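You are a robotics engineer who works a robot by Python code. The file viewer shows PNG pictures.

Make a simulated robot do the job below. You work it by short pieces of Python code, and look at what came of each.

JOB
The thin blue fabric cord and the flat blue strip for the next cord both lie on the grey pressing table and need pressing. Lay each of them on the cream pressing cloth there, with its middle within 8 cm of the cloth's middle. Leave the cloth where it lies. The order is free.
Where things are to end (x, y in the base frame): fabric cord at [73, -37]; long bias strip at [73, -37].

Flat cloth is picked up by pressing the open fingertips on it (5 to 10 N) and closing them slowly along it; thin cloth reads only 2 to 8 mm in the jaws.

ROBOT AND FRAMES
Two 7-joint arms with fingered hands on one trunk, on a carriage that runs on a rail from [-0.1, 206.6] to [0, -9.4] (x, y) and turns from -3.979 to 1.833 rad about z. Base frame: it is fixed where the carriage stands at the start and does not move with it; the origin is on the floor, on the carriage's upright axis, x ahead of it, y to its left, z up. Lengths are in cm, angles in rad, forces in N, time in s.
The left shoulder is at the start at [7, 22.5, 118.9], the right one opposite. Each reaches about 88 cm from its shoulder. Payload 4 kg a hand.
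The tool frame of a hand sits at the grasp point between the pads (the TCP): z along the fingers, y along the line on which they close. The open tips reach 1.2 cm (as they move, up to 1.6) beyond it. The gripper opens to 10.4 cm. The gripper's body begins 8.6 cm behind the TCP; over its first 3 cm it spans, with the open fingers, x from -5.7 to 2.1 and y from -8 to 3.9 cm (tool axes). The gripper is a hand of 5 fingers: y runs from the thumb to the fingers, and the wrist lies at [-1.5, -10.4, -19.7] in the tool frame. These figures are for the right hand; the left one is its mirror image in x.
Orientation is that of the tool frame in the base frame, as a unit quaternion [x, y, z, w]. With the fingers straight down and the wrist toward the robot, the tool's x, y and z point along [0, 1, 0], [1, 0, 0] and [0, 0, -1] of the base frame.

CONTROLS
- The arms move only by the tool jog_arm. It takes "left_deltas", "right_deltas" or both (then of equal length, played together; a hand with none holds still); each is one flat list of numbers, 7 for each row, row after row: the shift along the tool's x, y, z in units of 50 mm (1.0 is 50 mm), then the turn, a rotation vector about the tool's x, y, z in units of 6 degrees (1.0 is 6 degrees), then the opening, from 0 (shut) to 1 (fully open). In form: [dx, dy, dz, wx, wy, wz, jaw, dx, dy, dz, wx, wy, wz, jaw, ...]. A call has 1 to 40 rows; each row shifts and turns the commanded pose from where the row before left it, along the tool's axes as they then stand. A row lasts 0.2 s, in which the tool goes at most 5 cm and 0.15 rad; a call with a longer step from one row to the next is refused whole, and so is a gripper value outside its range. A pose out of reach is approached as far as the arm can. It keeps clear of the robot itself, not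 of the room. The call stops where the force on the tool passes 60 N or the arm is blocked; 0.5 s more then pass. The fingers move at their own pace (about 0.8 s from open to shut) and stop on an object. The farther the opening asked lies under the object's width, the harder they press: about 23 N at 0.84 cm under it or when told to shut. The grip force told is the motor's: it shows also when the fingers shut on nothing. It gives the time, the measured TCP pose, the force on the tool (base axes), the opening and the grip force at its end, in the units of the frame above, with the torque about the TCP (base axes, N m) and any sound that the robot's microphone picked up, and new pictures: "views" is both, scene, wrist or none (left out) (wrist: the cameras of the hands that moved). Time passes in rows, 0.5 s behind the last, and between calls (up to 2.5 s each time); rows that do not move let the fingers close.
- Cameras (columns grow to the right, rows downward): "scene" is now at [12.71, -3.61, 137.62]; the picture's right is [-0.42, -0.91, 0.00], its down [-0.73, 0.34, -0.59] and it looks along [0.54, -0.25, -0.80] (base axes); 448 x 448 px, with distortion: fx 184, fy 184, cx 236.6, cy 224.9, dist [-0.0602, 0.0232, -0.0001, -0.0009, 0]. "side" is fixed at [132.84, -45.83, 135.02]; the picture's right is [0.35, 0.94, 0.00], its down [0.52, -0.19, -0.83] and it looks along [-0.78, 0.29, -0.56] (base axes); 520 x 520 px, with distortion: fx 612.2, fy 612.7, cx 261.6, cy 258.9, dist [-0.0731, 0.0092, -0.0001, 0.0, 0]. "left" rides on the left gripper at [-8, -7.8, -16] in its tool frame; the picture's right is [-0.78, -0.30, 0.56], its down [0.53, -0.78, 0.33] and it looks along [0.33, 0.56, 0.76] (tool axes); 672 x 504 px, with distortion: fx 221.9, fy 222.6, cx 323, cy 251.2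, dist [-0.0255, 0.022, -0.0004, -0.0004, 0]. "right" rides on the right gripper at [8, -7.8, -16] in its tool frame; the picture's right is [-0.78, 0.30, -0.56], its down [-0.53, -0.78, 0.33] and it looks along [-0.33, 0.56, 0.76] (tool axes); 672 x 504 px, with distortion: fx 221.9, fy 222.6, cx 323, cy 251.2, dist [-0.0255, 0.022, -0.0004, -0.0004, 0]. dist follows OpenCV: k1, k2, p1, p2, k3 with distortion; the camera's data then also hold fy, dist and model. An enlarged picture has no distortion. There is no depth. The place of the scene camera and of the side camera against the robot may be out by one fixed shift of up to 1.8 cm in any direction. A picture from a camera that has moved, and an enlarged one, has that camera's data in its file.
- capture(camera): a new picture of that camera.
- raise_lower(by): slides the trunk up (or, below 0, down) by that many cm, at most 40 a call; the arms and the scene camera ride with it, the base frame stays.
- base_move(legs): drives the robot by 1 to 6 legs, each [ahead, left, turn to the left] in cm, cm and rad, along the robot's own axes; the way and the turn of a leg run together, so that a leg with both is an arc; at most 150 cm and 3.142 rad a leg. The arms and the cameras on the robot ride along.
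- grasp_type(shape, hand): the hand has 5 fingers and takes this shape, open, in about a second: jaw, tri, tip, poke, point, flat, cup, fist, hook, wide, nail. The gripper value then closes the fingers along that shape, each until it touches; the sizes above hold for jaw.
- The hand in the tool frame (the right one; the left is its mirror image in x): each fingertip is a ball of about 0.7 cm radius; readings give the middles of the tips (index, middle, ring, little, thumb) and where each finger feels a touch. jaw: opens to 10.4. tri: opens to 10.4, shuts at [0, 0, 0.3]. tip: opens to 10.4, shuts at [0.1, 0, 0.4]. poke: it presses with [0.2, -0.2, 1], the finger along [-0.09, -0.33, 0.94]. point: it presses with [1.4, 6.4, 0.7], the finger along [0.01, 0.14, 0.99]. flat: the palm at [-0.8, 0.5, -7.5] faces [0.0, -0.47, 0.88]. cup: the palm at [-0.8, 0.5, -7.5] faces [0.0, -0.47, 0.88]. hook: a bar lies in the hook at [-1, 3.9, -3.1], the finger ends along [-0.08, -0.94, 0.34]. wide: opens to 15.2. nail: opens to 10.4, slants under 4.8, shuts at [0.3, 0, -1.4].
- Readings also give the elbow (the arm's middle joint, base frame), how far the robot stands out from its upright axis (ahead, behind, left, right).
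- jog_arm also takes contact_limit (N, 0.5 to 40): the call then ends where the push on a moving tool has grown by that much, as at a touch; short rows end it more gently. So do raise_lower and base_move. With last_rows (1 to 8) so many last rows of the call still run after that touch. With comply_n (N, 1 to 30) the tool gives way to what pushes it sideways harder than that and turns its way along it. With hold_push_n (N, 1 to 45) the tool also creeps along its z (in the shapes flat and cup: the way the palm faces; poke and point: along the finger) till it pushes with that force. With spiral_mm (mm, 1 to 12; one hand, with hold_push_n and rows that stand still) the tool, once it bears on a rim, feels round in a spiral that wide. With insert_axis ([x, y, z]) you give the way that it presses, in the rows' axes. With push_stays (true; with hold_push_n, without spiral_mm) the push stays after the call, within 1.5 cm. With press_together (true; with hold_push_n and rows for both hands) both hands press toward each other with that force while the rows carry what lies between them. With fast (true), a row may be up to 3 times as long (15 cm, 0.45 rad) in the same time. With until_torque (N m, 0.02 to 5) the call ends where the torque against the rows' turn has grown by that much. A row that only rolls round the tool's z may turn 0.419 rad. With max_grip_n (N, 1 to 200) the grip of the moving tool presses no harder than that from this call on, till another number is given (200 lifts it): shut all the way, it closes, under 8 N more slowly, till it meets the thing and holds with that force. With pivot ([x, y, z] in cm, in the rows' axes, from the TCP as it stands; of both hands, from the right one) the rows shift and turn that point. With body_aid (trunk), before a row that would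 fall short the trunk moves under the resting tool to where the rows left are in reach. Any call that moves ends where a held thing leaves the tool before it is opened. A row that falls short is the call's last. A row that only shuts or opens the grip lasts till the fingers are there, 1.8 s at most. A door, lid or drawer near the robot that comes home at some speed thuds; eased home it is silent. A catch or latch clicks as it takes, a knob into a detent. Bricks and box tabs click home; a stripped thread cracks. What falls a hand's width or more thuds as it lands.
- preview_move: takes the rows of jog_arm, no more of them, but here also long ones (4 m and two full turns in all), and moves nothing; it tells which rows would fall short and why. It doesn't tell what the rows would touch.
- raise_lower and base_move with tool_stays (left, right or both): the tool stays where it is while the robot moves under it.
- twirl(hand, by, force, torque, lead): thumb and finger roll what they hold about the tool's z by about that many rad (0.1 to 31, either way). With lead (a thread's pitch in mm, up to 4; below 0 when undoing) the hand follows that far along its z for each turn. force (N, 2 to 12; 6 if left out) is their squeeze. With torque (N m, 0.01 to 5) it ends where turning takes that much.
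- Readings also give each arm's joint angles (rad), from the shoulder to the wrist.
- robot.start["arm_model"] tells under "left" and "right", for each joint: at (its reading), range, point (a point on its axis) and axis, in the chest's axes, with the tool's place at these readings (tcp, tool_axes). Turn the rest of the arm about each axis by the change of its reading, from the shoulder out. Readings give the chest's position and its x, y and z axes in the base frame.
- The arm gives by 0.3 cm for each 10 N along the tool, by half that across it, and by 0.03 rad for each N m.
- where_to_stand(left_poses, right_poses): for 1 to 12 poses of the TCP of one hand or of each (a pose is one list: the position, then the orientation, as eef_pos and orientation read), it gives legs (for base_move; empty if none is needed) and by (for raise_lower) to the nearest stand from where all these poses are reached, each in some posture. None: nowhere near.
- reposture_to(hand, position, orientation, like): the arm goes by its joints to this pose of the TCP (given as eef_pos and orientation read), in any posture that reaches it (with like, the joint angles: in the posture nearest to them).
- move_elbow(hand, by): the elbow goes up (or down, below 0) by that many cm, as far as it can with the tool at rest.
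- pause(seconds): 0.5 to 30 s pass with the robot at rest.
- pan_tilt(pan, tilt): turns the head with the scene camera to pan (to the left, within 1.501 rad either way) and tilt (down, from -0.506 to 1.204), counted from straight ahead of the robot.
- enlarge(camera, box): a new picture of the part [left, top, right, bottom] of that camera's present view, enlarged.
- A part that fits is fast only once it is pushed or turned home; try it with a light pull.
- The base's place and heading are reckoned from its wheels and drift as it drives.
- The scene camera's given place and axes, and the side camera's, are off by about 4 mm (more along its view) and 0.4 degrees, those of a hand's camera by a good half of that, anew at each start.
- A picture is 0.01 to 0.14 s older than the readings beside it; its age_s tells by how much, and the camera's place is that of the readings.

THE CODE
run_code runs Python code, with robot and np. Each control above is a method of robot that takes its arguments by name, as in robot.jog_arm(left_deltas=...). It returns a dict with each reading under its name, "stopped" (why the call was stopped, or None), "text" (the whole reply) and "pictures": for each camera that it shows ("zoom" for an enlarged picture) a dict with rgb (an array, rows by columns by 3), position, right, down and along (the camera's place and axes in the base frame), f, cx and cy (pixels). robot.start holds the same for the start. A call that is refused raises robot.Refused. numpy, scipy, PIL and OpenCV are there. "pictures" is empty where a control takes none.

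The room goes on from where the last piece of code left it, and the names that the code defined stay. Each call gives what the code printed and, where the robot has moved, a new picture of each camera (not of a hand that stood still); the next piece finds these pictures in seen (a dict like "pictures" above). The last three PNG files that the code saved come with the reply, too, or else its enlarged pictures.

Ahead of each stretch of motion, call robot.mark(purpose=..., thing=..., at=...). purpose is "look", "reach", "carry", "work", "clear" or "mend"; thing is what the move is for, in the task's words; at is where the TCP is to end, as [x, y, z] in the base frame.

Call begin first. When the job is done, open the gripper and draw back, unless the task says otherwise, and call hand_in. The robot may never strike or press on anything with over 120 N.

Request:
begin()

```text
The code runs in /workdir/runs/start0.
time: 0.0
left_eef_pos: [62.33, -3.12, 109.18]
left_orientation: [0.707, 0.707, -0.001, 0.0]
left_wrist_force: [-0.6, -0.2, 0.6]
left_ft_torque: [-0.04, -0.03, 0.02]
left_width: 10.35
left_grip_force: 0.0
left_shape: jaw
left_fingertips: [[-0.64, 5.83, 0.32], [1.1, 5.85, 0.46], [2.81, 5.96, -0.05], [4.26, 5.7, -1.92], [-0.04, -5.88, 0.21]]
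left_joint angles: [1.332, 0.059, -0.916, 1.452, 0.581, -1.827, 0.937]
left_elbow: [40.37, 23.06, 112.1]
right_eef_pos: [42.12, -46.18, 100.67]
right_orientation: [0.707, 0.708, 0.0, 0.0]
right_wrist_force: [0.2, -0.5, -0.1]
right_ft_torque: [0.0, -0.03, -0.01]
right_width: 10.36
right_grip_force: 0.1
right_shape: jaw
right_fingertips: [[0.61, 5.79, 0.32], [-1.11, 5.93, 0.47], [-2.79, 5.88, -0.06], [-4.36, 5.76, -1.91], [-0.03, -5.94, 0.24]]
right_joint angles: [-0.14, 2.527, -0.634, 2.138, 1.063, 0.103, 1.234]
right_elbow: [12.16, -43.27, 145.49]
trunk travel left (down, up): [-68.4, 25.6]
robot x, y, heading: [-0.1, -0.65, 0.005]
stands out: [70.0, 22.8, 228.6, 52.5]
chest position: [-0.06, 0.05, 118.93]
chest axes: [[1.0, 0.0, 0.0], [0.0, 1.0, 0.0], [0.0, 0.0, 1.0]]
head pan, tilt: [-0.438, 0.934]
at 0 s; pictures: scene, right, left, side
```

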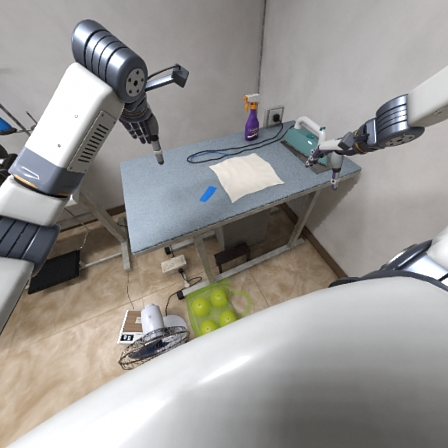

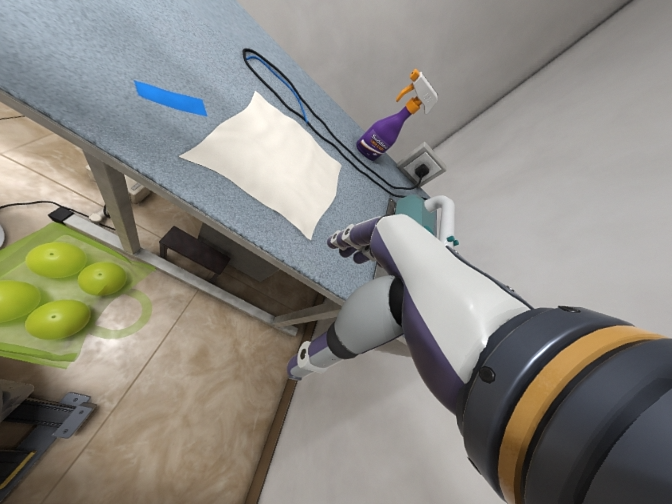

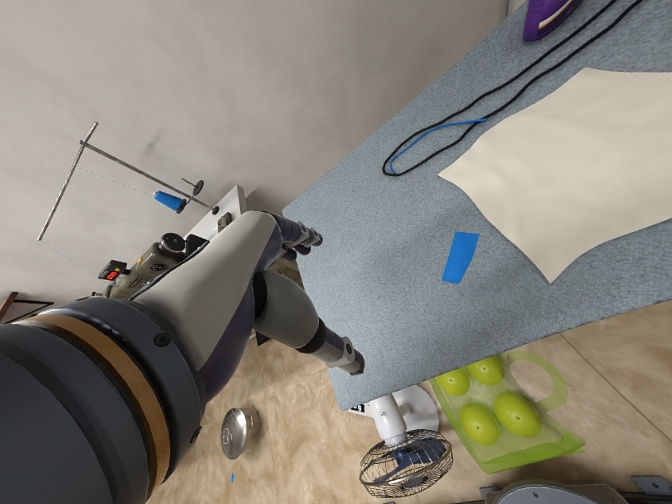

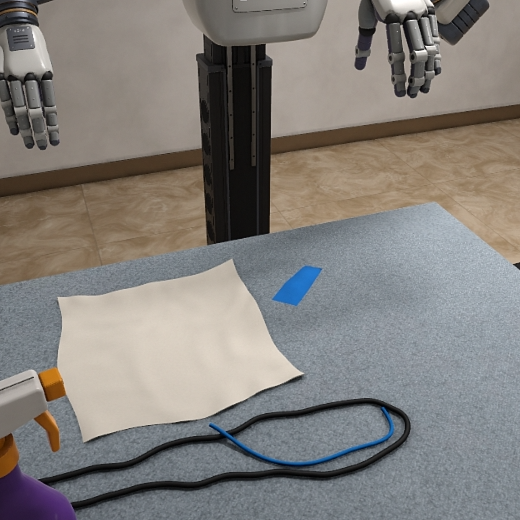

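```python
print(robot.start.keys())
for k,v in robot.start['pictures'].items():
    print(k, {a:(b if a!='rgb' else b.shape) for a,b in v.items()})
r1=robot.enlarge(camera='side', box=[190,330,430,520])
r2=robot.enlarge(camera='left', box=[365,80,525,200])
r3=robot.enlarge(camera='side', box=[240,230,360,340])
print(r1['text'])
print({a:(b if a!='rgb' else b.shape) for a,b in r1['pictures']['zoom'].items()})
print(robot.start['arm_model'])
```

```text
dict_keys(['stopped', 'text', 'time', 'left_eef_pos', 'left_orientation', 'left_wrist_force', 'left_ft_torque', 'left_width', 'left_grip_force', 'left_shape', 'left_fingertips', 'left_joint angles', 'left_elbow', 'right_eef_pos', 'right_orientation', 'right_wrist_force', 'right_ft_torque', 'right_width', 'right_grip_force', 'right_shape', 'right_fingertips', 'right_joint angles', 'right_elbow', 'trunk travel left (down, up)', 'robot x, y, heading', 'stands out', 'chest position', 'chest axes', 'head pan, tilt', 'pictures', 'arm_model'])
scene {'position': array([ 12.71,  -3.61, 137.62]), 'right': array([-0.4243, -0.9055,  0.    ]), 'down': array([-0.728 ,  0.3411, -0.5947]), 'along': array([ 0.5385, -0.2523, -0.804 ]), 'f': 184.0, 'cx': 236.6, 'cy': 224.9, 'fy': 184.0, 'dist': array([-0.0602,  0.0232, -0.0001, -0.0009,  0.    ]), 'model': 'radial', 'age_s': 0.043, 'rgb': (448, 448, 3)}
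right {'position': array([ 34.14, -38.1 , 116.61]), 'right': array([ 0.2962, -0.7761,  0.5568]), 'down': array([-0.7767, -0.5349, -0.3325]), 'along': array([ 0.5559, -0.334 , -0.7613]), 'f': 221.9, 'cx': 323.0, 'cy': 251.2, 'fy': 222.6, 'dist': array([-0.0255,  0.022 , -0.0004, -0.0004,  0.    ]), 'model': 'radial', 'age_s': 0.054, 'rgb': (504, 672, 3)}
left {'position': array([ 54.58, -11.16, 125.16]), 'right': array([-0.2956, -0.7768, -0.5561]), 'down': array([-0.7779,  0.5337, -0.3318]), 'along': array([ 0.5545,  0.3345, -0.762 ]), 'f': 221.9, 'cx': 323.0, 'cy': 251.2, 'fy': 222.6, 'dist': array([-0.0255,  0.022 , -0.0004, -0.0004,  0.    ]), 'model': 'radial', 'age_s': 0.053, 'rgb': (504, 672, 3)}
side {'position': array([132.84, -45.83, 135.02]), 'right': array([0.3464, 0.9381, 0.    ]), 'down': array([ 0.5223, -0.1928, -0.8307]), 'along': array([-0.7792,  0.2877, -0.5568]), 'f': 612.2, 'cx': 261.6, 'cy': 258.9, 'fy': 612.7, 'dist': array([-0.0731,  0.0092, -0.0001,  0.    ,  0.    ]), 'model': 'radial', 'age_s': 0.025, 'rgb': (520, 520, 3)}
2.13 times; it has an f, cx and cy of its own
{'position': array([132.84, -45.83, 135.02]), 'right': array([0.3464, 0.9381, 0.    ]), 'down': array([ 0.5223, -0.1928, -0.8307]), 'along': array([-0.7792,  0.2877, -0.5568]), 'f': 1303.2, 'cx': 154.6, 'cy': -56.9, 'age_s': 0.025, 'rgb': (520, 520, 3)}
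{'left': {'at': [1.33151, 0.05952, -0.91717, 1.45176, 0.58085, -1.82788, 0.93794], 'range': [[-1.15192, 2.96706], [-0.40143, 2.56563], [-2.56563, 2.56563], [0.03491, 2.51327], [-2.86234, 2.86234], [-2.00713, 2.00713], [-3.00197, 3.00197]], 'point': [[7.0, 15.5, 0.0], [7.0, 22.5, 0.0], [16.89, 23.11, -2.41], [40.35, 22.94, -6.89], [45.34, 15.26, -1.89], [51.95, -1.71, 10.02], [55.26, -1.71, 5.63]], 'axis': [[0.0, -1.0, 0.0], [0.237, 0.0, 0.9715], [-0.9698, -0.0596, 0.2366], [-0.153, -0.607, -0.7798], [-0.3038, 0.7798, -0.5474], [-0.6439, -0.5915, -0.4852], [-0.6018, 0.0, 0.7986]], 'slides': [False, False, False, False, False, False, False], 'tcp': [62.4, -3.21, -9.7], 'tool_axes': [[0.0, 1.0, 0.0], [1.0, 0.0, 0.0], [0.0, 0.0, -1.0]]}, 'right': {'at': [-0.14015, 2.52741, -0.63338, 2.1389, 1.06203, 0.10385, 1.23395], 'range': [[-1.15192, 2.96706], [-0.40143, 2.56563], [-2.56563, 2.56563], [0.03491, 2.51327], [-2.86234, 2.86234], [-2.00713, 2.00713], [-3.00197, 3.00197]], 'point': [[7.0, -15.5, 0.0], [7.0, -22.5, 0.0], [8.16, -28.38, 8.25], [12.38, -43.06, 26.61], [19.23, -45.55, 19.15], [31.66, -47.68, 1.42], [34.97, -47.68, -2.98]], 'axis': [[0.0, -1.0, 0.0], [-0.9902, 0.0, 0.1397], [0.1141, -0.5763, 0.8093], [0.651, 0.6587, 0.3773], [0.5712, -0.0978, -0.8149], [0.7537, -0.3307, 0.568], [0.6018, 0.0001, -0.7986]], 'slides': [False, False, False, False, False, False, False], 'tcp': [42.1, -46.18, -18.31], 'tool_axes': [[0.0001, 1.0, 0.0001], [1.0, -0.0001, 0.0], [0.0, 0.0001, -1.0]]}}
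at 0 s; pictures: 002_zoom.png, 003_zoom.png, 004_zoom.png
```

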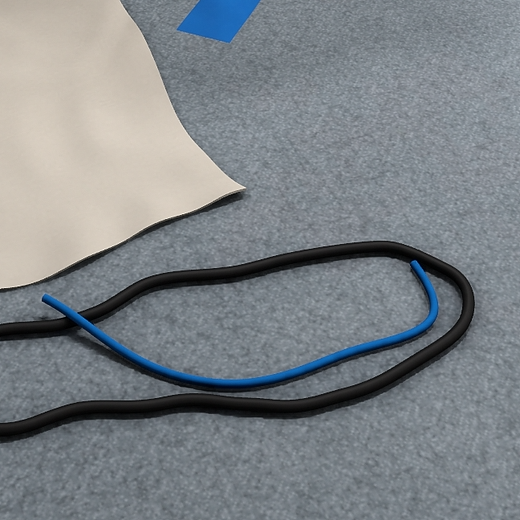

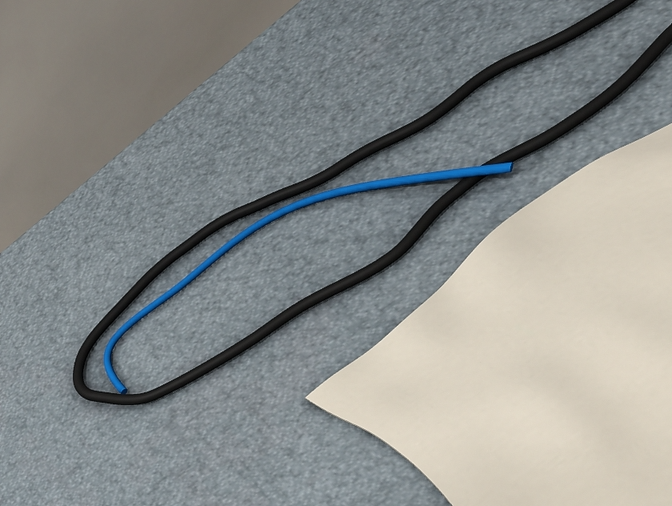

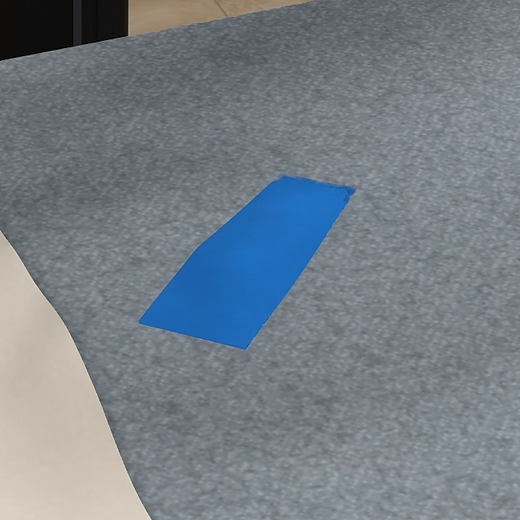

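```python
import cv2
from PIL import Image
from scipy.spatial.transform import Rotation as Rot
np.set_printoptions(precision=2, suppress=True, linewidth=150)
def KD(c):
    K=np.array([[c['f'],0,c['cx']],[0,c.get('fy',c['f']),c['cy']],[0,0,1.]])
    return K,np.array(c.get('dist',np.zeros(5)),float)
def ray(c,u,v):
    K,D=KD(c)
    p=cv2.undistortPointsIter(np.array([[[u,v]]],float),K,D,None,None,(3,100,1e-9))[0,0]
    d=p[0]*np.array(c['right'])+p[1]*np.array(c['down'])+np.array(c['along'])
    return np.array(c['position'],float), d/np.linalg.norm(d)
def onz(c,u,v,z):
    o,d=ray(c,u,v); return o+d*(z-o[2])/d[2]
def proj(c,P):
    P=np.atleast_2d(P).astype(float)-np.array(c['position'])
    X=np.stack([P@c['right'],P@c['down'],P@c['along']],1)
    K,D=KD(c)
    return cv2.projectPoints(X,np.zeros(3),np.zeros(3),K,D)[0][:,0]
def tri(rs):
    A=np.zeros((3,3));b=np.zeros(3)
    for o,d in rs:
        M=np.eye(3)-np.outer(d,d);A+=M;b+=M@o
    p=np.linalg.solve(A,b)
    return p,[float(np.linalg.norm(np.cross(p-o,d))) for o,d in rs]
S0=robot.start['pictures']
zl=robot.enlarge(camera='left', box=[420,160,580,300])['pictures']['zoom']
zr=robot.enlarge(camera='right', box=[120,30,320,180])['pictures']['zoom']
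zs=robot.enlarge(camera='scene', box=[175,125,305,225])['pictures']['zoom']
```

```text
at 0 s; pictures: 005_zoom.png, 006_zoom.png, 007_zoom.png
```

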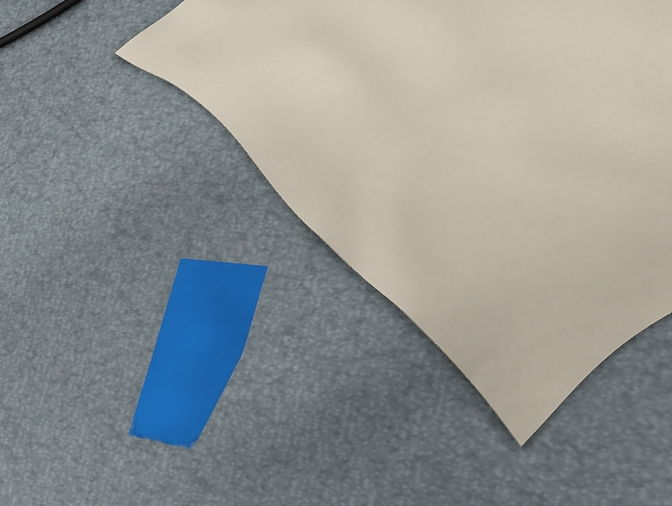

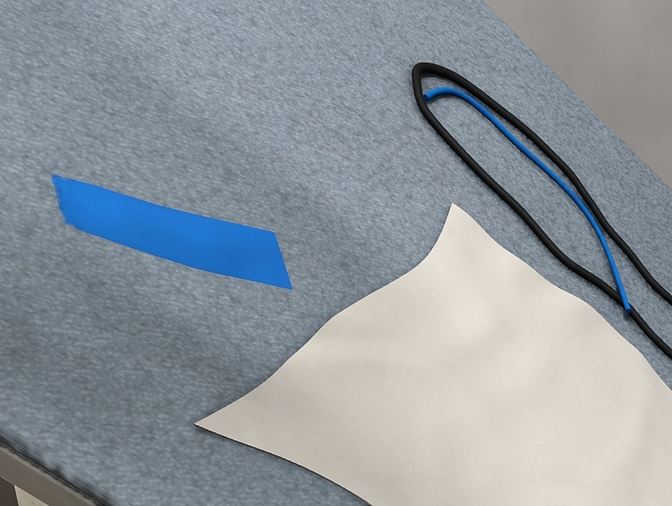

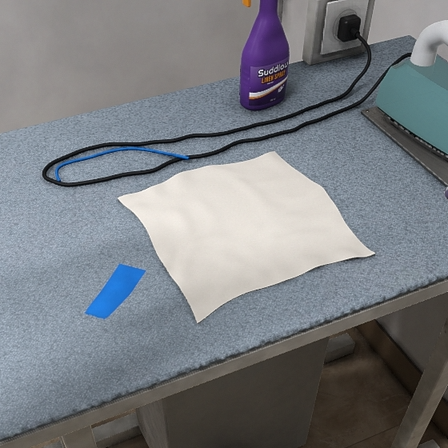

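```python
zsd1=r1['pictures']['zoom']; zl1=r2['pictures']['zoom']; zsd2=r3['pictures']['zoom']
pts={
 'strip far-left(+x,+y)':[(zl,181,259),(zr,275,233),(zsd2,246,349),(zs,119,264)],
 'strip far-right':[(zl,267,266),(zr,292,289),(zsd2,139,322),(zs,145,270)],
 'strip near-left':[(zl,129,435),(zr,52,175),(zsd2,357,190),(zs,85,313)],
 'strip near-right':[(zl,193,447),(zr,66,224),(zsd2,281,176),(zs,106,319)],
 'cloth far-left':[(zl,115,53),(zr,453,203),(zsd1,246,188),(zs,118,198)],
 'cloth near-left':[(zl,521,445),(zr,194,424),(S0['side'],232,259),(zs,197,323)],
 'cord endA (right)':[(zl1,512,167),(zr,628,309),(zsd1,44,298),(zs,189,158)],
 'cord endB (left)':[(zl1,124,391),(zr,426,97),(zsd1,415,263),(zs,58,180)],
}
for k,l in pts.items():
    rs=[ray(*a) for a in l]
    p,e=tri(rs[:2]); p2,e2=tri(rs[:3]);p3,e3=tri(rs); p4,e4=tri(rs[2:])
    print(k,p,np.array(e),'|',p2,np.array(e2),'|',p3,np.array(e3),'|',p4,np.array(e4))
```

```text
strip far-left(+x,+y) [ 73.05 -18.71  81.19] [0.19 0.19] | [ 72.29 -18.63  82.38] [0.27 0.71 0.51] | [ 72.54 -18.7   82.83] [0.49 0.99 0.34 0.93] | [ 73.15 -18.72  83.55] [0.03 0.03]
strip far-right [ 70.52 -21.36  81.05] [0.13 0.13] | [ 69.76 -21.25  82.32] [0.34 0.7  0.49] | [ 70.03 -21.31  82.81] [0.48 1.03 0.3  0.98] | [ 70.68 -21.35  83.54] [0.01 0.01]
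strip near-left [ 66.28 -11.72  81.38] [0.14 0.14] | [ 65.75 -11.76  82.55] [0.18 0.72 0.6 ] | [ 65.98 -11.9   83.03] [0.38 1.01 0.44 0.86] | [ 66.58 -11.93  83.69] [0.11 0.11]
strip near-right [ 64.43 -13.73  81.27] [0.1 0.1] | [ 63.91 -13.76  82.45] [0.23 0.69 0.56] | [ 64.15 -13.89  82.91] [0.35 0.99 0.4  0.82] | [ 64.71 -13.91  83.54] [0.1 0.1]
cloth far-left [ 86.03 -23.15  81.49] [0.22 0.22] | [ 84.94 -22.98  82.65] [0.31 0.69 0.44] | [ 85.17 -23.08  83.11] [0.61 0.9  0.32 1.01] | [ 85.76 -23.17  83.93] [0.07 0.07]
cloth near-left [ 59.01 -23.52  81.19] [0.08 0.08] | [ 58.52 -23.41  82.51] [0.44 0.66 0.49] | [ 58.8  -23.47  82.99] [0.5  1.   0.27 0.86] | [ 59.39 -23.51  83.63] [0.04 0.04]
cord endA (right) [ 89.98 -36.08  82.01] [0.21 0.21] | [ 88.85 -35.7   83.01] [0.4  0.54 0.27] | [ 89.11 -35.77  83.52] [0.7  0.8  0.18 1.11] | [ 89.75 -35.87  84.43] [0.1 0.1]
cord endB (left) [ 93.82 -16.91  81.27] [0.22 0.22] | [ 92.77 -16.8   82.28] [0.18 0.68 0.55] | [ 93.03 -16.87  82.8 ] [0.65 0.96 0.35 1.17] | [ 93.64 -16.92  83.76] [0.08 0.08]
at 0 s; pictures: none, as the robot has not moved
```

```python
from scipy.optimize import least_squares
def adj(c,dp,dr):
    c=dict(c); R=Rot.from_rotvec(dr).as_matrix()
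    c['position']=np.array(c['position'])+dp
    for k in('right','down','along'): c[k]=R@np.array(c[k])
    return c
names=list(pts)
def unpack(x):
    sh=x[:3]; cams=x[3:27].reshape(4,6); P=x[27:].reshape(-1,3); return sh,cams,P
def res(x):
    sh,cams,P=unpack(x); r=[]
    for j,k in enumerate(names):
        for i,(c,u,v) in enumerate(pts[k]):
            cc=adj(c,cams[i,:3]+(sh if i>=2 else 0),cams[i,3:])
            o,d=ray(cc,u,v); e=np.cross(P[j]-o,d); r+=list(e/0.06)
    r+=list(sh/0.9)
    for i in range(4):
        s=0.55 if i<2 else 1
        r+=list(cams[i,:3]/(0.3*s))+list(cams[i,3:]/(np.radians(0.3)*s))
    return np.array(r)
x0=np.concatenate([np.zeros(27)]+[tri([ray(*a) for a in pts[k][:2]])[0] for k in names])
sol=least_squares(res,x0); sh,cams,P=unpack(sol.x)
print(sh,np.linalg.norm(sh));print(cams[:,:3],np.degrees(cams[:,3:]))
for k,p in zip(names,P):print(k,p)
def fix(c,i): return adj(c,cams[i,:3]+(sh if i>=2 else 0),cams[i,3:])
def topview(c,z,x0,x1,y0,y1,s=20):
    # image: up=+x, left=+y
    H=int((x1-x0)*s);W=int((y1-y0)*s)
    X,Y=np.meshgrid(x1-np.arange(H)/s,y1-np.arange(W)/s,indexing='ij')
    uv=proj(c,np.stack([X.ravel(),Y.ravel(),np.full(X.size,z)],1)).reshape(H,W,2).astype(np.float32)
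    im=cv2.remap(np.ascontiguousarray(c['rgb']),uv[...,0],uv[...,1],cv2.INTER_CUBIC)
    st=5 if s<25 else 2
    for x in range(int(np.ceil(x0/st))*st,int(x1)+1,st):
        r=int((x1-x)*s);cv2.line(im,(0,r),(10,r),(255,0,0),1);cv2.putText(im,str(x),(12,r+4),0,0.4,(255,0,0),1)
        for y in range(int(np.ceil(y0/st))*st,int(y1)+1,st):
            cv2.circle(im,(int((y1-y)*s),r),1,(255,0,0),-1)
    for y in range(int(np.ceil(y0/st))*st,int(y1)+1,st):
        q=int((y1-y)*s);cv2.line(im,(q,0),(q,10),(255,0,0),1);cv2.putText(im,str(y),(q-12,22),0,0.4,(255,0,0),1)
    return im
ZT=float(np.mean(P[:4,2])); print(ZT)
Image.fromarray(topview(fix(zl1,0),ZT+0.2,82,104,-42,-12,30)).save('t1.png')
Image.fromarray(topview(fix(zsd1,2),ZT+0.2,82,104,-42,-12,30)).save('t2.png')
Image.fromarray(topview(fix(S0['left'],0),ZT,45,115,-70,20,10)).save('t3.png')
```

```text
[-0.41  0.09 -1.4 ] 1.467161226675897
[[-0.12 -0.15  0.1 ]
 [ 0.13  0.15 -0.05]
 [ 0.1  -0.12 -0.02]
 [-0.15  0.13 -0.13]] [[-0.1  -0.01 -0.11]
 [ 0.11  0.05  0.15]
 [-0.1  -0.09  0.07]
 [-0.06  0.15 -0.07]]
strip far-left(+x,+y) [ 72.61 -18.76  81.72]
strip far-right [ 70.1  -21.39  81.68]
strip near-left [ 65.97 -11.89  81.86]
strip near-right [ 64.13 -13.89  81.73]
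cloth far-left [ 85.29 -23.18  82.12]
cloth near-left [ 58.77 -23.55  81.79]
cord endA (right) [ 89.24 -35.91  82.6 ]
cord endB (left) [ 93.11 -16.94  81.86]
81.74924868763816
at 0 s; pictures: t1.png, t2.png, t3.png
```

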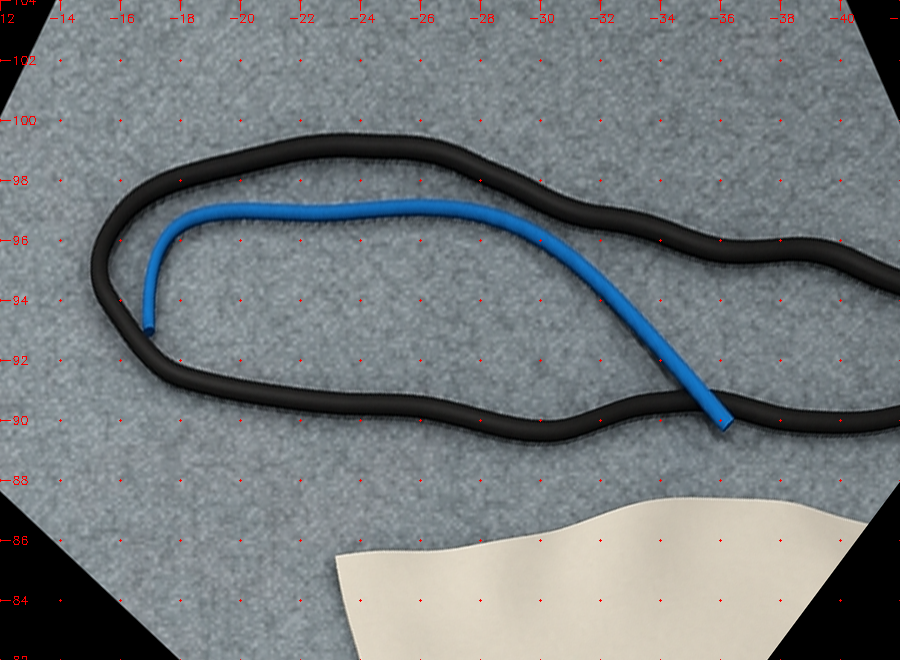

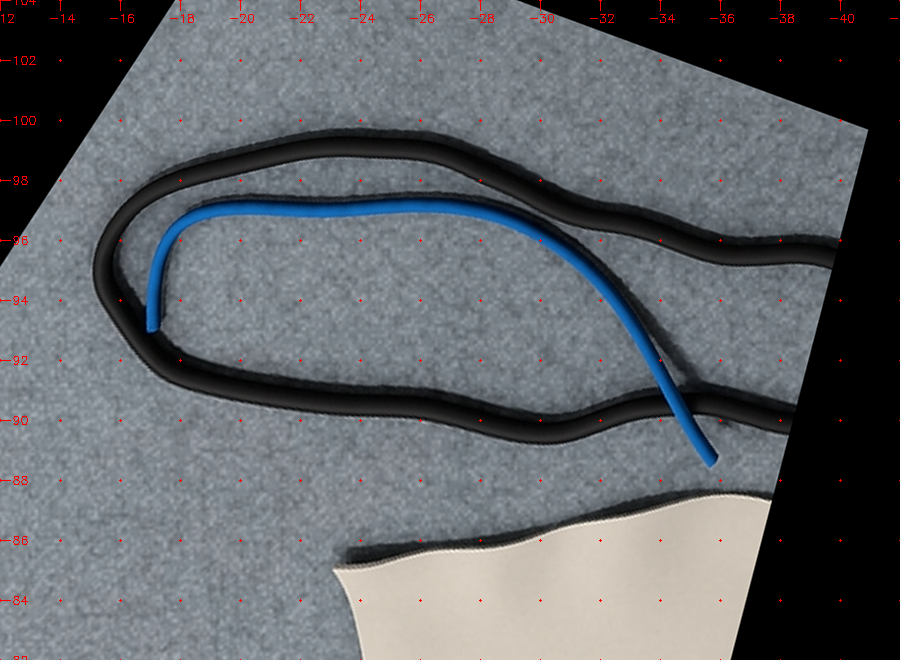

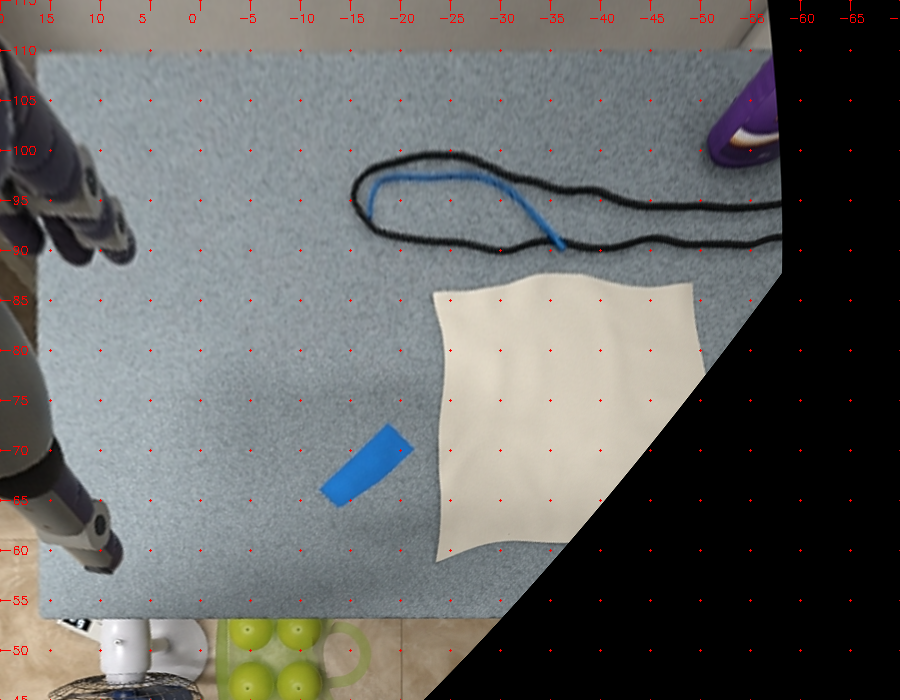

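```python
def Rtool(yaw_deg, tilt_y=0, tilt_x=0):
    a=np.radians(yaw_deg); y=np.array([np.cos(a),np.sin(a),0]); z=np.array([0,0,-1.]); x=np.cross(y,z)
    return Rot.from_matrix(np.stack([x,y,z],1))*Rot.from_euler('y',tilt_y,degrees=True)*Rot.from_euler('x',tilt_x,degrees=True)
def pose(p,R): return [float(v) for v in p]+[float(v) for v in R.as_quat()]
sc=fix(S0['scene'],3)
for uv in [(303,232),(320,252),(338,275)]: print('skirting',onz(sc,*uv,0))
rc=fix(S0['right'],1)
for uv in [(287,380),(268,440),(245,500)]: print('skirting r',onz(rc,*uv,0))
for uv in [(121,161),(131,253),(362,171)]: print('table',onz(sc,*uv,ZT))
print(Rtool(-53,20).as_matrix())
for tl in (0,15,25):
    L=[pose([68.3,-16.5,82.8],Rtool(-49)),pose([68,-37,84],Rtool(-60)),pose([93,-33,82.8],Rtool(-53,tl)),pose([93,-33,92],Rtool(-53,tl)),pose([75,-45,84],Rtool(-53,tl))]
    w=robot.where_to_stand(left_poses=L); print(tl,'L',w['text'])
    w=robot.where_to_stand(right_poses=L); print(tl,'R',w['text'])
```

```text
skirting [ 70.19 -97.14   0.  ]
skirting [ 47.46 -97.74   0.  ]
skirting [ 25.29 -97.31   0.  ]
skirting r [ 40.44 -95.5    0.  ]
skirting r [ 16.47 -96.55   0.  ]
skirting r [ -1.84 -95.66   0.  ]
table [109.77  15.51  81.75]
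table [52.73 16.43 81.75]
table [ 51.91 -89.66  81.75]
[[ 0.75  0.6   0.27]
 [ 0.57 -0.8   0.21]
 [ 0.34  0.   -0.94]]
0 L legs: None
by: None
0 R legs: None
by: None
15 L legs: [[0.0, -9.44, 0.0], [0.0, 0.0, -1.571]]
by: -10.0
15 R legs: [[0.0, -9.44, 0.0], [0.0, 0.0, 1.047]]
by: -10.0
25 L legs: [[0.0, -9.44, 0.0], [0.0, 0.0, -1.571]]
by: -10.0
25 R legs: [[0.0, -9.44, 0.0], [0.0, 0.0, 1.047]]
by: -10.0
at 0 s; pictures: scene, side
```

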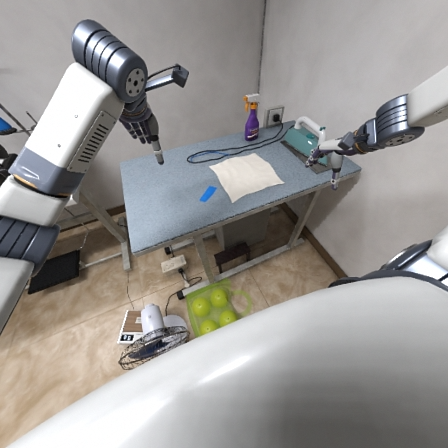

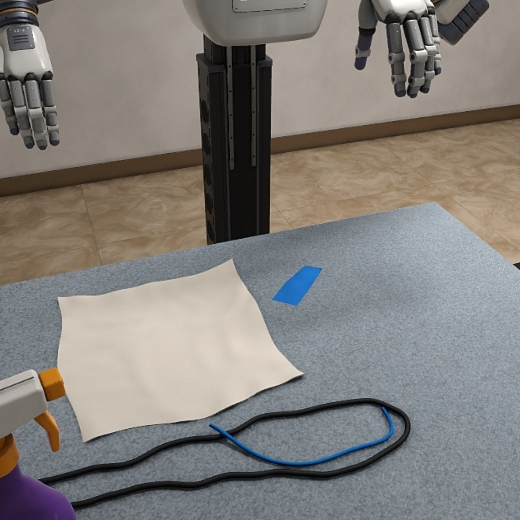

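```python
AM=robot.start['arm_model']
def fk(q,side='left'):
    m=AM[side]; R=np.eye(3); t=np.zeros(3); el=None
    for i in range(7):
        a=np.array(m['axis'][i]);a=a/np.linalg.norm(a); p=np.array(m['point'][i])
        if i==3: el=R@p+t
        Ri=Rot.from_rotvec(a*(q[i]-m['at'][i])).as_matrix()
        t=R@(p-Ri@p)+t; R=R@Ri
    return R@np.array(m['tcp'])+t, R@np.array(m['tool_axes']).T, el
def ik(p,Rm,base_y,head,cz,q0,side='left',w=0.05):
    Rb=Rot.from_euler('z',head).as_matrix(); c=np.array([0,base_y,cz])
    pl=Rb.T@(np.array(p)-c); Rl=Rb.T@Rm.as_matrix()
    rg=np.array(AM[side]['range']); q0=np.array(q0)
    def f(q):
        a,B,_=fk(q,side)
        return np.concatenate([a-pl,20*Rot.from_matrix(B@Rl.T).as_rotvec(),w*(q-q0)])
    s=least_squares(f,np.clip(q0,rg[:,0]+.02,rg[:,1]-.02),bounds=(rg[:,0]+.01,rg[:,1]-.01))
    return s.x,np.linalg.norm(s.fun[:6]),Rb@fk(s.x,side)[2]+c
q0=AM['left']['at']
for head in (-0.9,-1.1,-1.3,-1.5):
  for cz in (110,):
    print('head',head,cz)
    q=q0
    for nm,p,Rm in [('stay',[62.3,-3.1,109.2],Rtool(0)),('strip',[68.3,-16.5,82.8],Rtool(-49)),('place',[68,-37,84],Rtool(-60)),('cord0',[93,-33,82.8],Rtool(-53,0)),('cord10',[93,-33,82.8],Rtool(-53,10)),('cord20',[93,-33,82.8],Rtool(-53,20)),('cord30',[93,-33,82.8],Rtool(-53,30)),('cordup',[92,-33,100],Rtool(-53,20)),('cordplace',[76,-45,84],Rtool(-53,15))]:
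        q,e,el=ik(p,Rm,-9.4,head,cz,q)
        print('  ',nm,q,round(e,2),el)
```

```text
head -0.9 110
   stay [ 1.64  1.77 -0.95  2.14  1.29 -1.92  1.07] 0.0 [ 45.19  24.01 110.82]
   strip [ 1.21  1.63 -1.45  1.89  1.23 -0.73  0.47] 0.0 [ 48.69  20.23 110.22]
   place [ 1.34  1.08 -1.44  1.55  1.22 -0.89  0.41] 0.0 [ 55.53   3.6  106.27]
   cord0 [ 1.4   0.61 -1.18  0.12  1.65 -0.83 -0.68] 2.91 [ 53.85 -12.15 105.87]
   cord10 [ 1.41  0.57 -1.24  0.12  1.52 -0.77 -0.64] 1.63 [ 53.4  -13.37 105.91]
   cord20 [ 1.41  0.53 -1.31  0.12  1.39 -0.72 -0.57] 0.45 [ 52.83 -14.66 105.73]
   cord30 [ 1.41  0.45 -1.41  0.04  1.29 -0.66 -0.52] 0.53 [ 51.57 -17.1  105.37]
   cordup [ 1.7   0.6  -1.4   0.27  1.31 -1.02 -0.47] 0.0 [ 53.71 -12.58 114.08]
   cordplace [ 1.4   0.7  -1.46  1.05  0.98 -0.98  0.4 ] 0.0 [ 54.72  -9.24 105.71]
head -1.1 110
   stay [ 1.83  2.05 -1.    2.17  1.28 -2.    0.94] 0.0 [ 44.49  21.05 107.45]
   strip [ 1.69  1.98 -1.88  1.96  1.25 -0.78  0.34] 0.0 [ 46.36  19.48 108.  ]
   place [ 1.66  1.41 -1.86  1.69  1.28 -0.77  0.48] 0.0 [ 56.17   3.21 110.09]
   cord0 [ 1.38  0.87 -1.31  0.12  1.87 -0.91 -0.74] 1.07 [ 55.76 -14.71 106.06]
   cord10 [ 1.41  0.8  -1.39  0.04  1.79 -0.86 -0.77] 0.32 [ 54.97 -17.19 106.25]
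   cord20 [ 1.41  0.75 -1.5   0.04  1.72 -0.79 -0.71] 1.66 [ 54.4  -18.55 106.  ]
   cord30 [ 1.41  0.71 -1.65  0.04  1.63 -0.73 -0.6 ] 2.84 [ 53.67 -19.99 105.4 ]
   cordup [ 1.78  0.74 -1.68  0.04  1.63 -1.08 -0.67] 2.09 [ 54.16 -18.68 115.23]
   cordplace [ 1.54  1.06 -1.73  1.28  1.05 -0.92  0.55] 0.0 [ 57.1   -8.82 109.09]
head -1.3 110
   stay [ 1.82  2.35 -0.9   2.15  1.28 -2.    0.8 ] 0.0 [ 42.06  18.13 105.62]
   strip [ 2.1   2.41 -1.9   1.97  1.2  -1.11  0.05] 0.0 [41.44 15.91 97.27]
   place [ 2.1   1.8  -2.18  1.79  1.22 -0.89  0.37] 0.0 [ 54.57   3.34 105.94]
   cord0 [ 1.31  1.14 -1.44  0.13  2.12 -0.96 -0.82] 0.06 [ 56.69 -16.99 106.16]
   cord10 [ 1.32  1.34 -1.55  0.63  1.83 -0.74 -0.47] 0.0 [ 57.53 -10.41 107.69]
   cord20 [ 1.36  1.39 -1.61  0.83  1.48 -0.66 -0.19] 0.0 [ 57.53  -8.72 108.22]
   cord30 [ 1.36  1.41 -1.64  0.96  1.12 -0.66  0.08] 0.0 [ 57.51  -8.15 108.3 ]
   cordup [ 1.72  1.42 -1.42  0.9   1.21 -1.12 -0.27] 0.0 [ 57.51  -7.95 111.39]
   cordplace [ 1.42  1.4  -1.59  1.44  1.   -0.94  0.55] 0.0 [ 57.55  -8.62 108.8 ]
head -1.5 110
   stay [ 1.84  2.56 -0.83  2.04  1.22 -2.    0.61] 1.6 [ 41.01  13.42 103.87]
   strip [ 1.41  2.56 -1.82  1.93  1.59 -0.56 -0.01] 0.0 [ 41.39  13.57 113.91]
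   place [ 1.43  2.07 -1.69  1.83  1.37 -0.69  0.33] 0.0 [ 52.69   1.69 111.73]
   cord0 [ 0.94  1.45 -1.31  0.24  2.4  -0.94 -0.86] 0.0 [ 56.73 -17.6  106.83]
   cord10 [ 0.86  1.62 -1.36  0.67  2.2  -0.66 -0.61] 0.0 [ 56.93 -12.74 110.24]
   cord20 [ 0.78  1.68 -1.31  0.88  1.81 -0.52 -0.29] 0.0 [ 56.78 -11.39 111.74]
   cord30 [ 0.74  1.71 -1.29  1.02  1.33 -0.49  0.11] 0.0 [ 56.7  -11.   112.36]
   cordup [ 0.85  1.8  -0.83  0.94  1.5  -0.99 -0.29] 0.0 [ 56.06  -8.69 115.06]
   cordplace [ 0.75  1.74 -1.1   1.53  1.1  -0.78  0.63] 0.0 [ 56.5  -10.25 113.62]
at 0 s; pictures: none, as the robot has not moved
```

```python
robot.mark(purpose='look',thing='free room for the trunk turn',at=[62.3,-3.1,109.2])
r=robot.pan_tilt(pan=-1.5,tilt=0.6)
print(r['text'])
c=r['pictures']['scene']; im=c['rgb'].copy()
for a in np.linspace(0,-1.25,8):
    p=Rot.from_euler('z',a).apply([46,-50,0])+[0,-9.4,0]
    for z,col in((90,(255,0,0)),(0,(0,0,255))):
        u=proj(c,[p[0],p[1],z])[0]; cv2.circle(im,(int(u[0]),int(u[1])),2,col,-1)
Image.fromarray(im).resize((896,896)).save('a.png')
```

```text
time: 1.7
left_eef_pos: [62.33, -3.12, 109.18]
left_orientation: [0.707, 0.707, -0.001, 0.0]
left_wrist_force: [-0.1, 0.4, 0.3]
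left_ft_torque: [0.0, -0.02, 0.0]
left_width: 10.35
left_grip_force: 0.1
left_shape: jaw
left_fingertips: [[-0.64, 5.83, 0.32], [1.1, 5.85, 0.46], [2.81, 5.96, -0.05], [4.26, 5.7, -1.92], [-0.04, -5.88, 0.21]]
left_joint angles: [1.332, 0.059, -0.916, 1.452, 0.581, -1.827, 0.937]
left_elbow: [40.37, 23.06, 112.1]
right_eef_pos: [42.12, -46.18, 100.67]
right_orientation: [0.707, 0.708, 0.0, 0.0]
right_wrist_force: [0.0, -0.3, -0.5]
right_ft_torque: [0.02, 0.03, 0.02]
right_width: 10.36
right_grip_force: 0.0
right_shape: jaw
right_fingertips: [[0.61, 5.79, 0.32], [-1.11, 5.93, 0.47], [-2.79, 5.88, -0.06], [-4.36, 5.76, -1.91], [-0.03, -5.94, 0.24]]
right_joint angles: [-0.14, 2.527, -0.634, 2.138, 1.063, 0.105, 1.234]
right_elbow: [12.16, -43.27, 145.49]
trunk travel left (down, up): [-68.4, 25.6]
robot x, y, heading: [-0.1, -0.65, 0.005]
stands out: [70.0, 22.8, 228.6, 52.5]
chest position: [-0.06, 0.05, 118.93]
chest axes: [[1.0, 0.0, 0.0], [0.0, 1.0, 0.0], [0.0, 0.0, 1.0]]
head pan, tilt: [-1.499, 0.599]
at 2 s; pictures: scene, side, a.png
```

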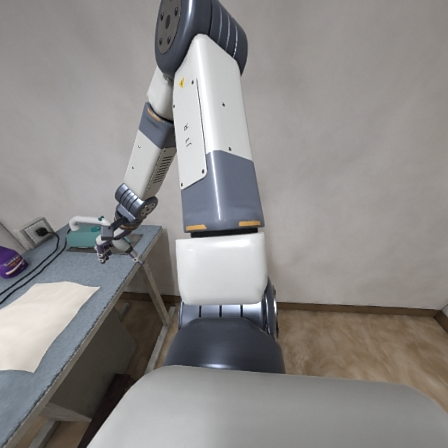

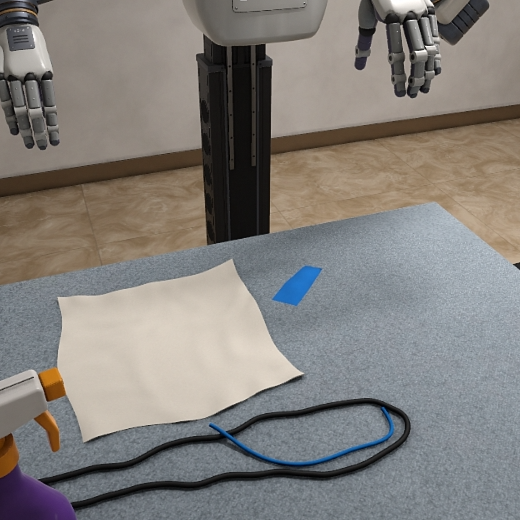

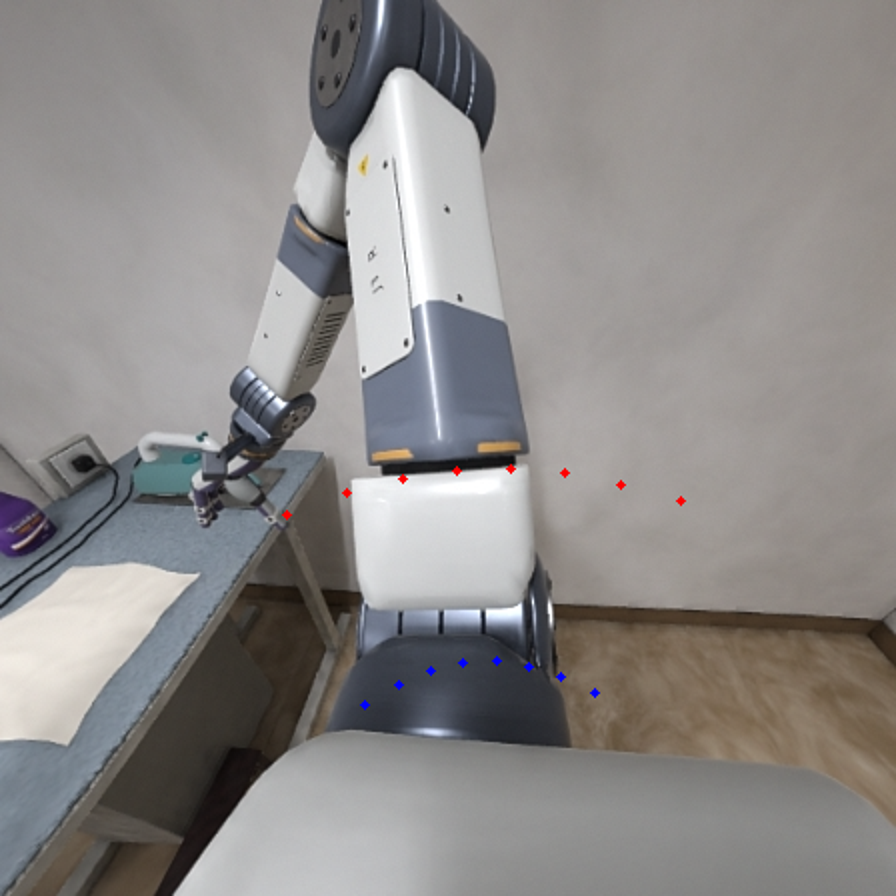

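```python
from scipy.spatial.transform import Slerp
from scipy.interpolate import CubicSpline, PchipInterpolator
last=r
def cur(side='left'):
    return np.array(last[side+'_eef_pos'],float),Rot.from_quat(last[side+'_orientation'])
def rows_from(poses,p,R):
    out=[]
    for (p2,R2,j) in poses:
        d=R.inv().apply(np.array(p2)-p)/5; w=(R.inv()*R2).as_rotvec()/np.radians(6)
        out+=[*map(float,d),*map(float,w),float(j)]; p,R=np.array(p2,float),R2
    return out
def path(way,j0,step=3.0,rstep=0.11,n=None,start=None,ease=True):
    """way: list of (p,R,jaw); smooth path through them"""
    p,R=start if start else cur()
    Ps=[p]+[np.array(w[0],float) for w in way]; Rs=[R]+[w[1] for w in way]; Js=[j0]+[w[2] for w in way]
    L=[0]
    for i in range(1,len(Ps)):
        L.append(L[-1]+max(np.linalg.norm(Ps[i]-Ps[i-1])/step,(Rs[i-1].inv()*Rs[i]).magnitude()/rstep,1e-3))
    L=np.array(L)
    if n is None: n=int(np.ceil(L[-1]*(1.25 if ease else 1)))
    u=np.arange(1,n+1)/n
    if ease: u=0.5*u+0.5*(3*u**2-2*u**3)
    s=np.clip(u*L[-1],0,L[-1])
    P=PchipInterpolator(L,np.array(Ps))(s) if len(L)>2 else Ps[0]+np.outer(s/L[-1],Ps[1]-Ps[0])
    Rr=Slerp(L,Rot.concatenate(Rs))(s); J=np.interp(s,L,Js)
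    return rows_from([(P[i],Rr[i],J[i]) for i in range(n)],p,R)
def show(r,side='left'):
    global last
    last=r
    print('stopped',r['stopped'],'t',r['time'])
    for k in ('eef_pos','orientation','wrist_force','ft_torque','width','grip_force','fingertips','joint angles','elbow'): print(' ',k,r.get(side+'_'+k))
    for l in r['text'].split('\n'):
        if not l.startswith(('left_','right_','time','chest axes','stands out','trunk travel','head pan')) or 'touch' in l or 'mean' in l: print('  ',l)
rows=path([([65.5,-13.5,100],Rtool(-48),0.46)],1.0)
print(len(rows)//7, robot.preview_move(left_deltas=rows)['text'])
```

```text
10 every row is in reach
left fingertips at the last pose, as now bent (base frame): [[69.0, -18.3, 99.7], [70.3, -17.2, 99.6], [71.7, -16.1, 100.0], [72.6, -14.9, 101.9], [61.6, -9.2, 99.8]]
at 2 s; pictures: scene, side
```

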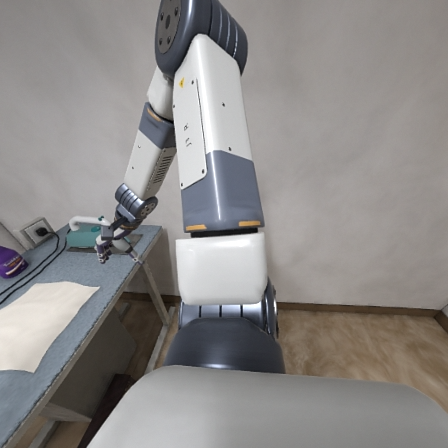

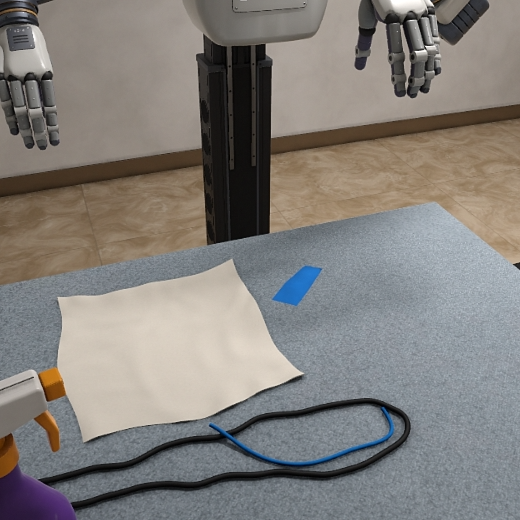

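```python
robot.mark(purpose='reach',thing='long bias strip',at=[65.5,-13.5,100])
r=robot.jog_arm(left_deltas=rows,views='wrist'); show(r); H1=r['pictures']['left']
r=robot.base_move(legs=[[0,-9.0,0],[0,0,-1.25]],tool_stays='left'); show(r)
print(r['right_eef_pos'])
```

```text
stopped None t 4.2
  eef_pos [65.44, -13.48, 100.04]
  orientation [0.933, 0.36, 0.001, -0.002]
  wrist_force [0.3, -0.2, 0.4]
  ft_torque [-0.01, -0.03, 0.01]
  width 4.54
  grip_force 0.1
  fingertips [[-0.63, 2.98, 0.36], [1.03, 3.02, 0.42], [2.75, 3.22, 0.03], [4.36, 3.36, -1.34], [-0.05, -2.93, 0.32]]
  joint angles [1.321, -0.047, -1.066, 1.033, 1.004, -1.222, 0.11]
  elbow [40.14, 19.24, 111.75]
   left joints allow a turn about the tool's z of: [0.698, -1.222]
   robot x, y, heading: [-0.1, -0.65, 0.005]
   chest position: [-0.0, 0.02, 119.14]
stopped None t 16.6
  eef_pos [65.48, -13.73, 100.13]
  orientation [0.934, 0.358, 0.0, 0.002]
  wrist_force [-0.1, -0.2, 0.3]
  ft_torque [-0.02, -0.01, 0.01]
  width 4.72
  grip_force 0.0
  fingertips [[-0.64, 3.16, 0.33], [1.08, 3.11, 0.39], [2.75, 3.22, 0.03], [4.36, 3.36, -1.34], [-0.06, -3.1, 0.3]]
  joint angles [0.913, 2.409, -1.388, 2.103, 1.752, -0.457, 0.168]
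  elbow [40.66, 16.67, 133.65]
   robot x, y, heading: [0.1, -8.8, -1.252]
   chest position: [-0.08, -8.98, 118.8]
[-30.67, -63.5, 100.63]
at 17 s; pictures: scene, right, left, side
```

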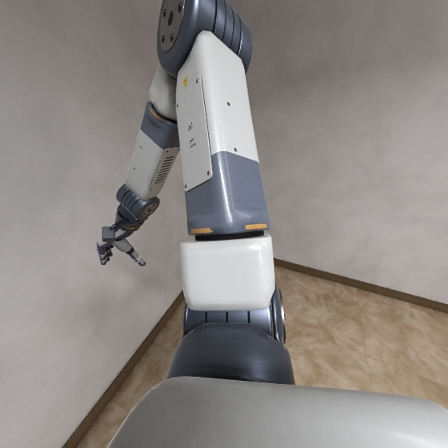

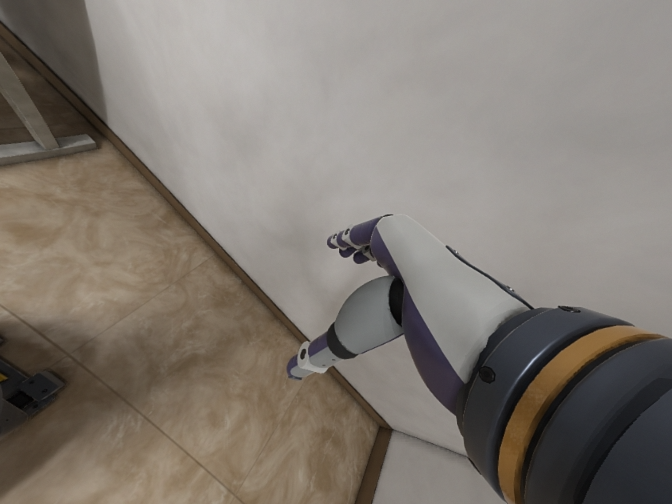

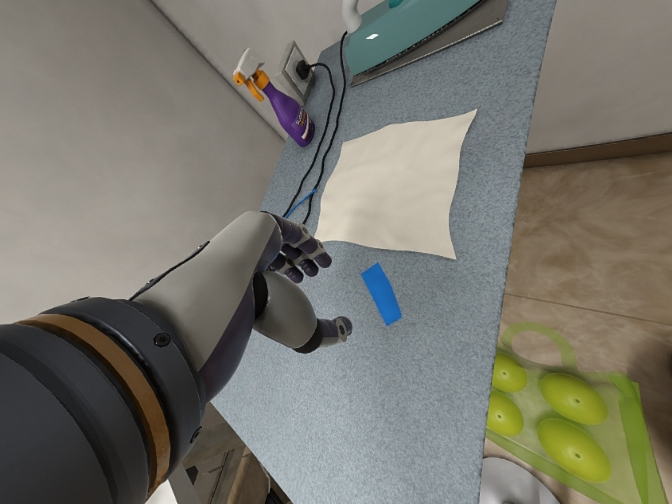

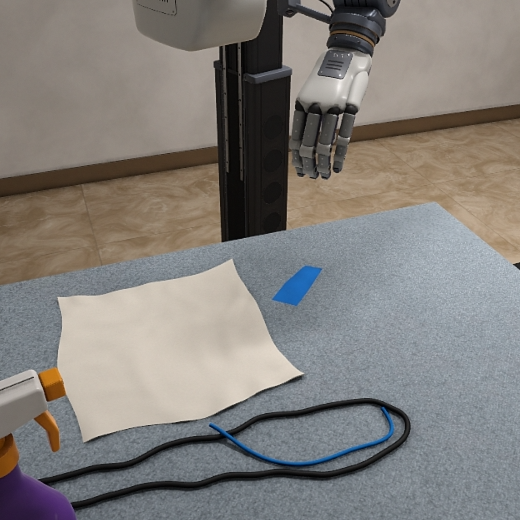

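```python
H2=seen['left']
Z2=robot.enlarge(camera='left',box=[310,230,470,350])['pictures']['zoom']
robot.mark(purpose='reach',thing='long bias strip',at=[65.5,-13.7,90])
r=robot.raise_lower(by=-10); show(r)
H3=robot.capture(camera='left')['pictures']['left']
u=proj(H3,[68.3,-16.5,ZT])[0]; print(u)
Z3=robot.enlarge(camera='left',box=[int(u[0])-80,int(u[1])-60,int(u[0])+80,int(u[1])+60])['pictures']['zoom']
a=topview(Z2,ZT,60,78,-26,-8,30); b=topview(Z3,ZT,60,78,-26,-8,30); c=topview(H1,ZT,60,78,-26,-8,30)
Image.fromarray(np.hstack([c,a,b])).save('a.png')
Image.fromarray(Z2['rgb']).save('z2.png');Image.fromarray(Z3['rgb']).save('z3.png')
```

```text
stopped None t 18.5
  eef_pos [65.52, -13.64, 90.16]
  orientation [0.934, 0.358, 0.001, 0.002]
  wrist_force [-0.1, 0.4, 0.3]
  ft_torque [-0.03, 0.01, 0.02]
  width 4.72
  grip_force 0.0
  fingertips [[-0.64, 3.16, 0.33], [1.08, 3.11, 0.39], [2.75, 3.22, 0.03], [4.36, 3.36, -1.34], [-0.06, -3.1, 0.3]]
  joint angles [0.913, 2.41, -1.386, 2.103, 1.756, -0.459, 0.164]
  elbow [40.59, 16.67, 123.83]
   robot x, y, heading: [0.1, -8.79, -1.252]
   chest position: [-0.04, -8.95, 108.75]
[351.62 277.66]
at 18 s; pictures: scene, right, left, side, a.png, z2.png, z3.png
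```

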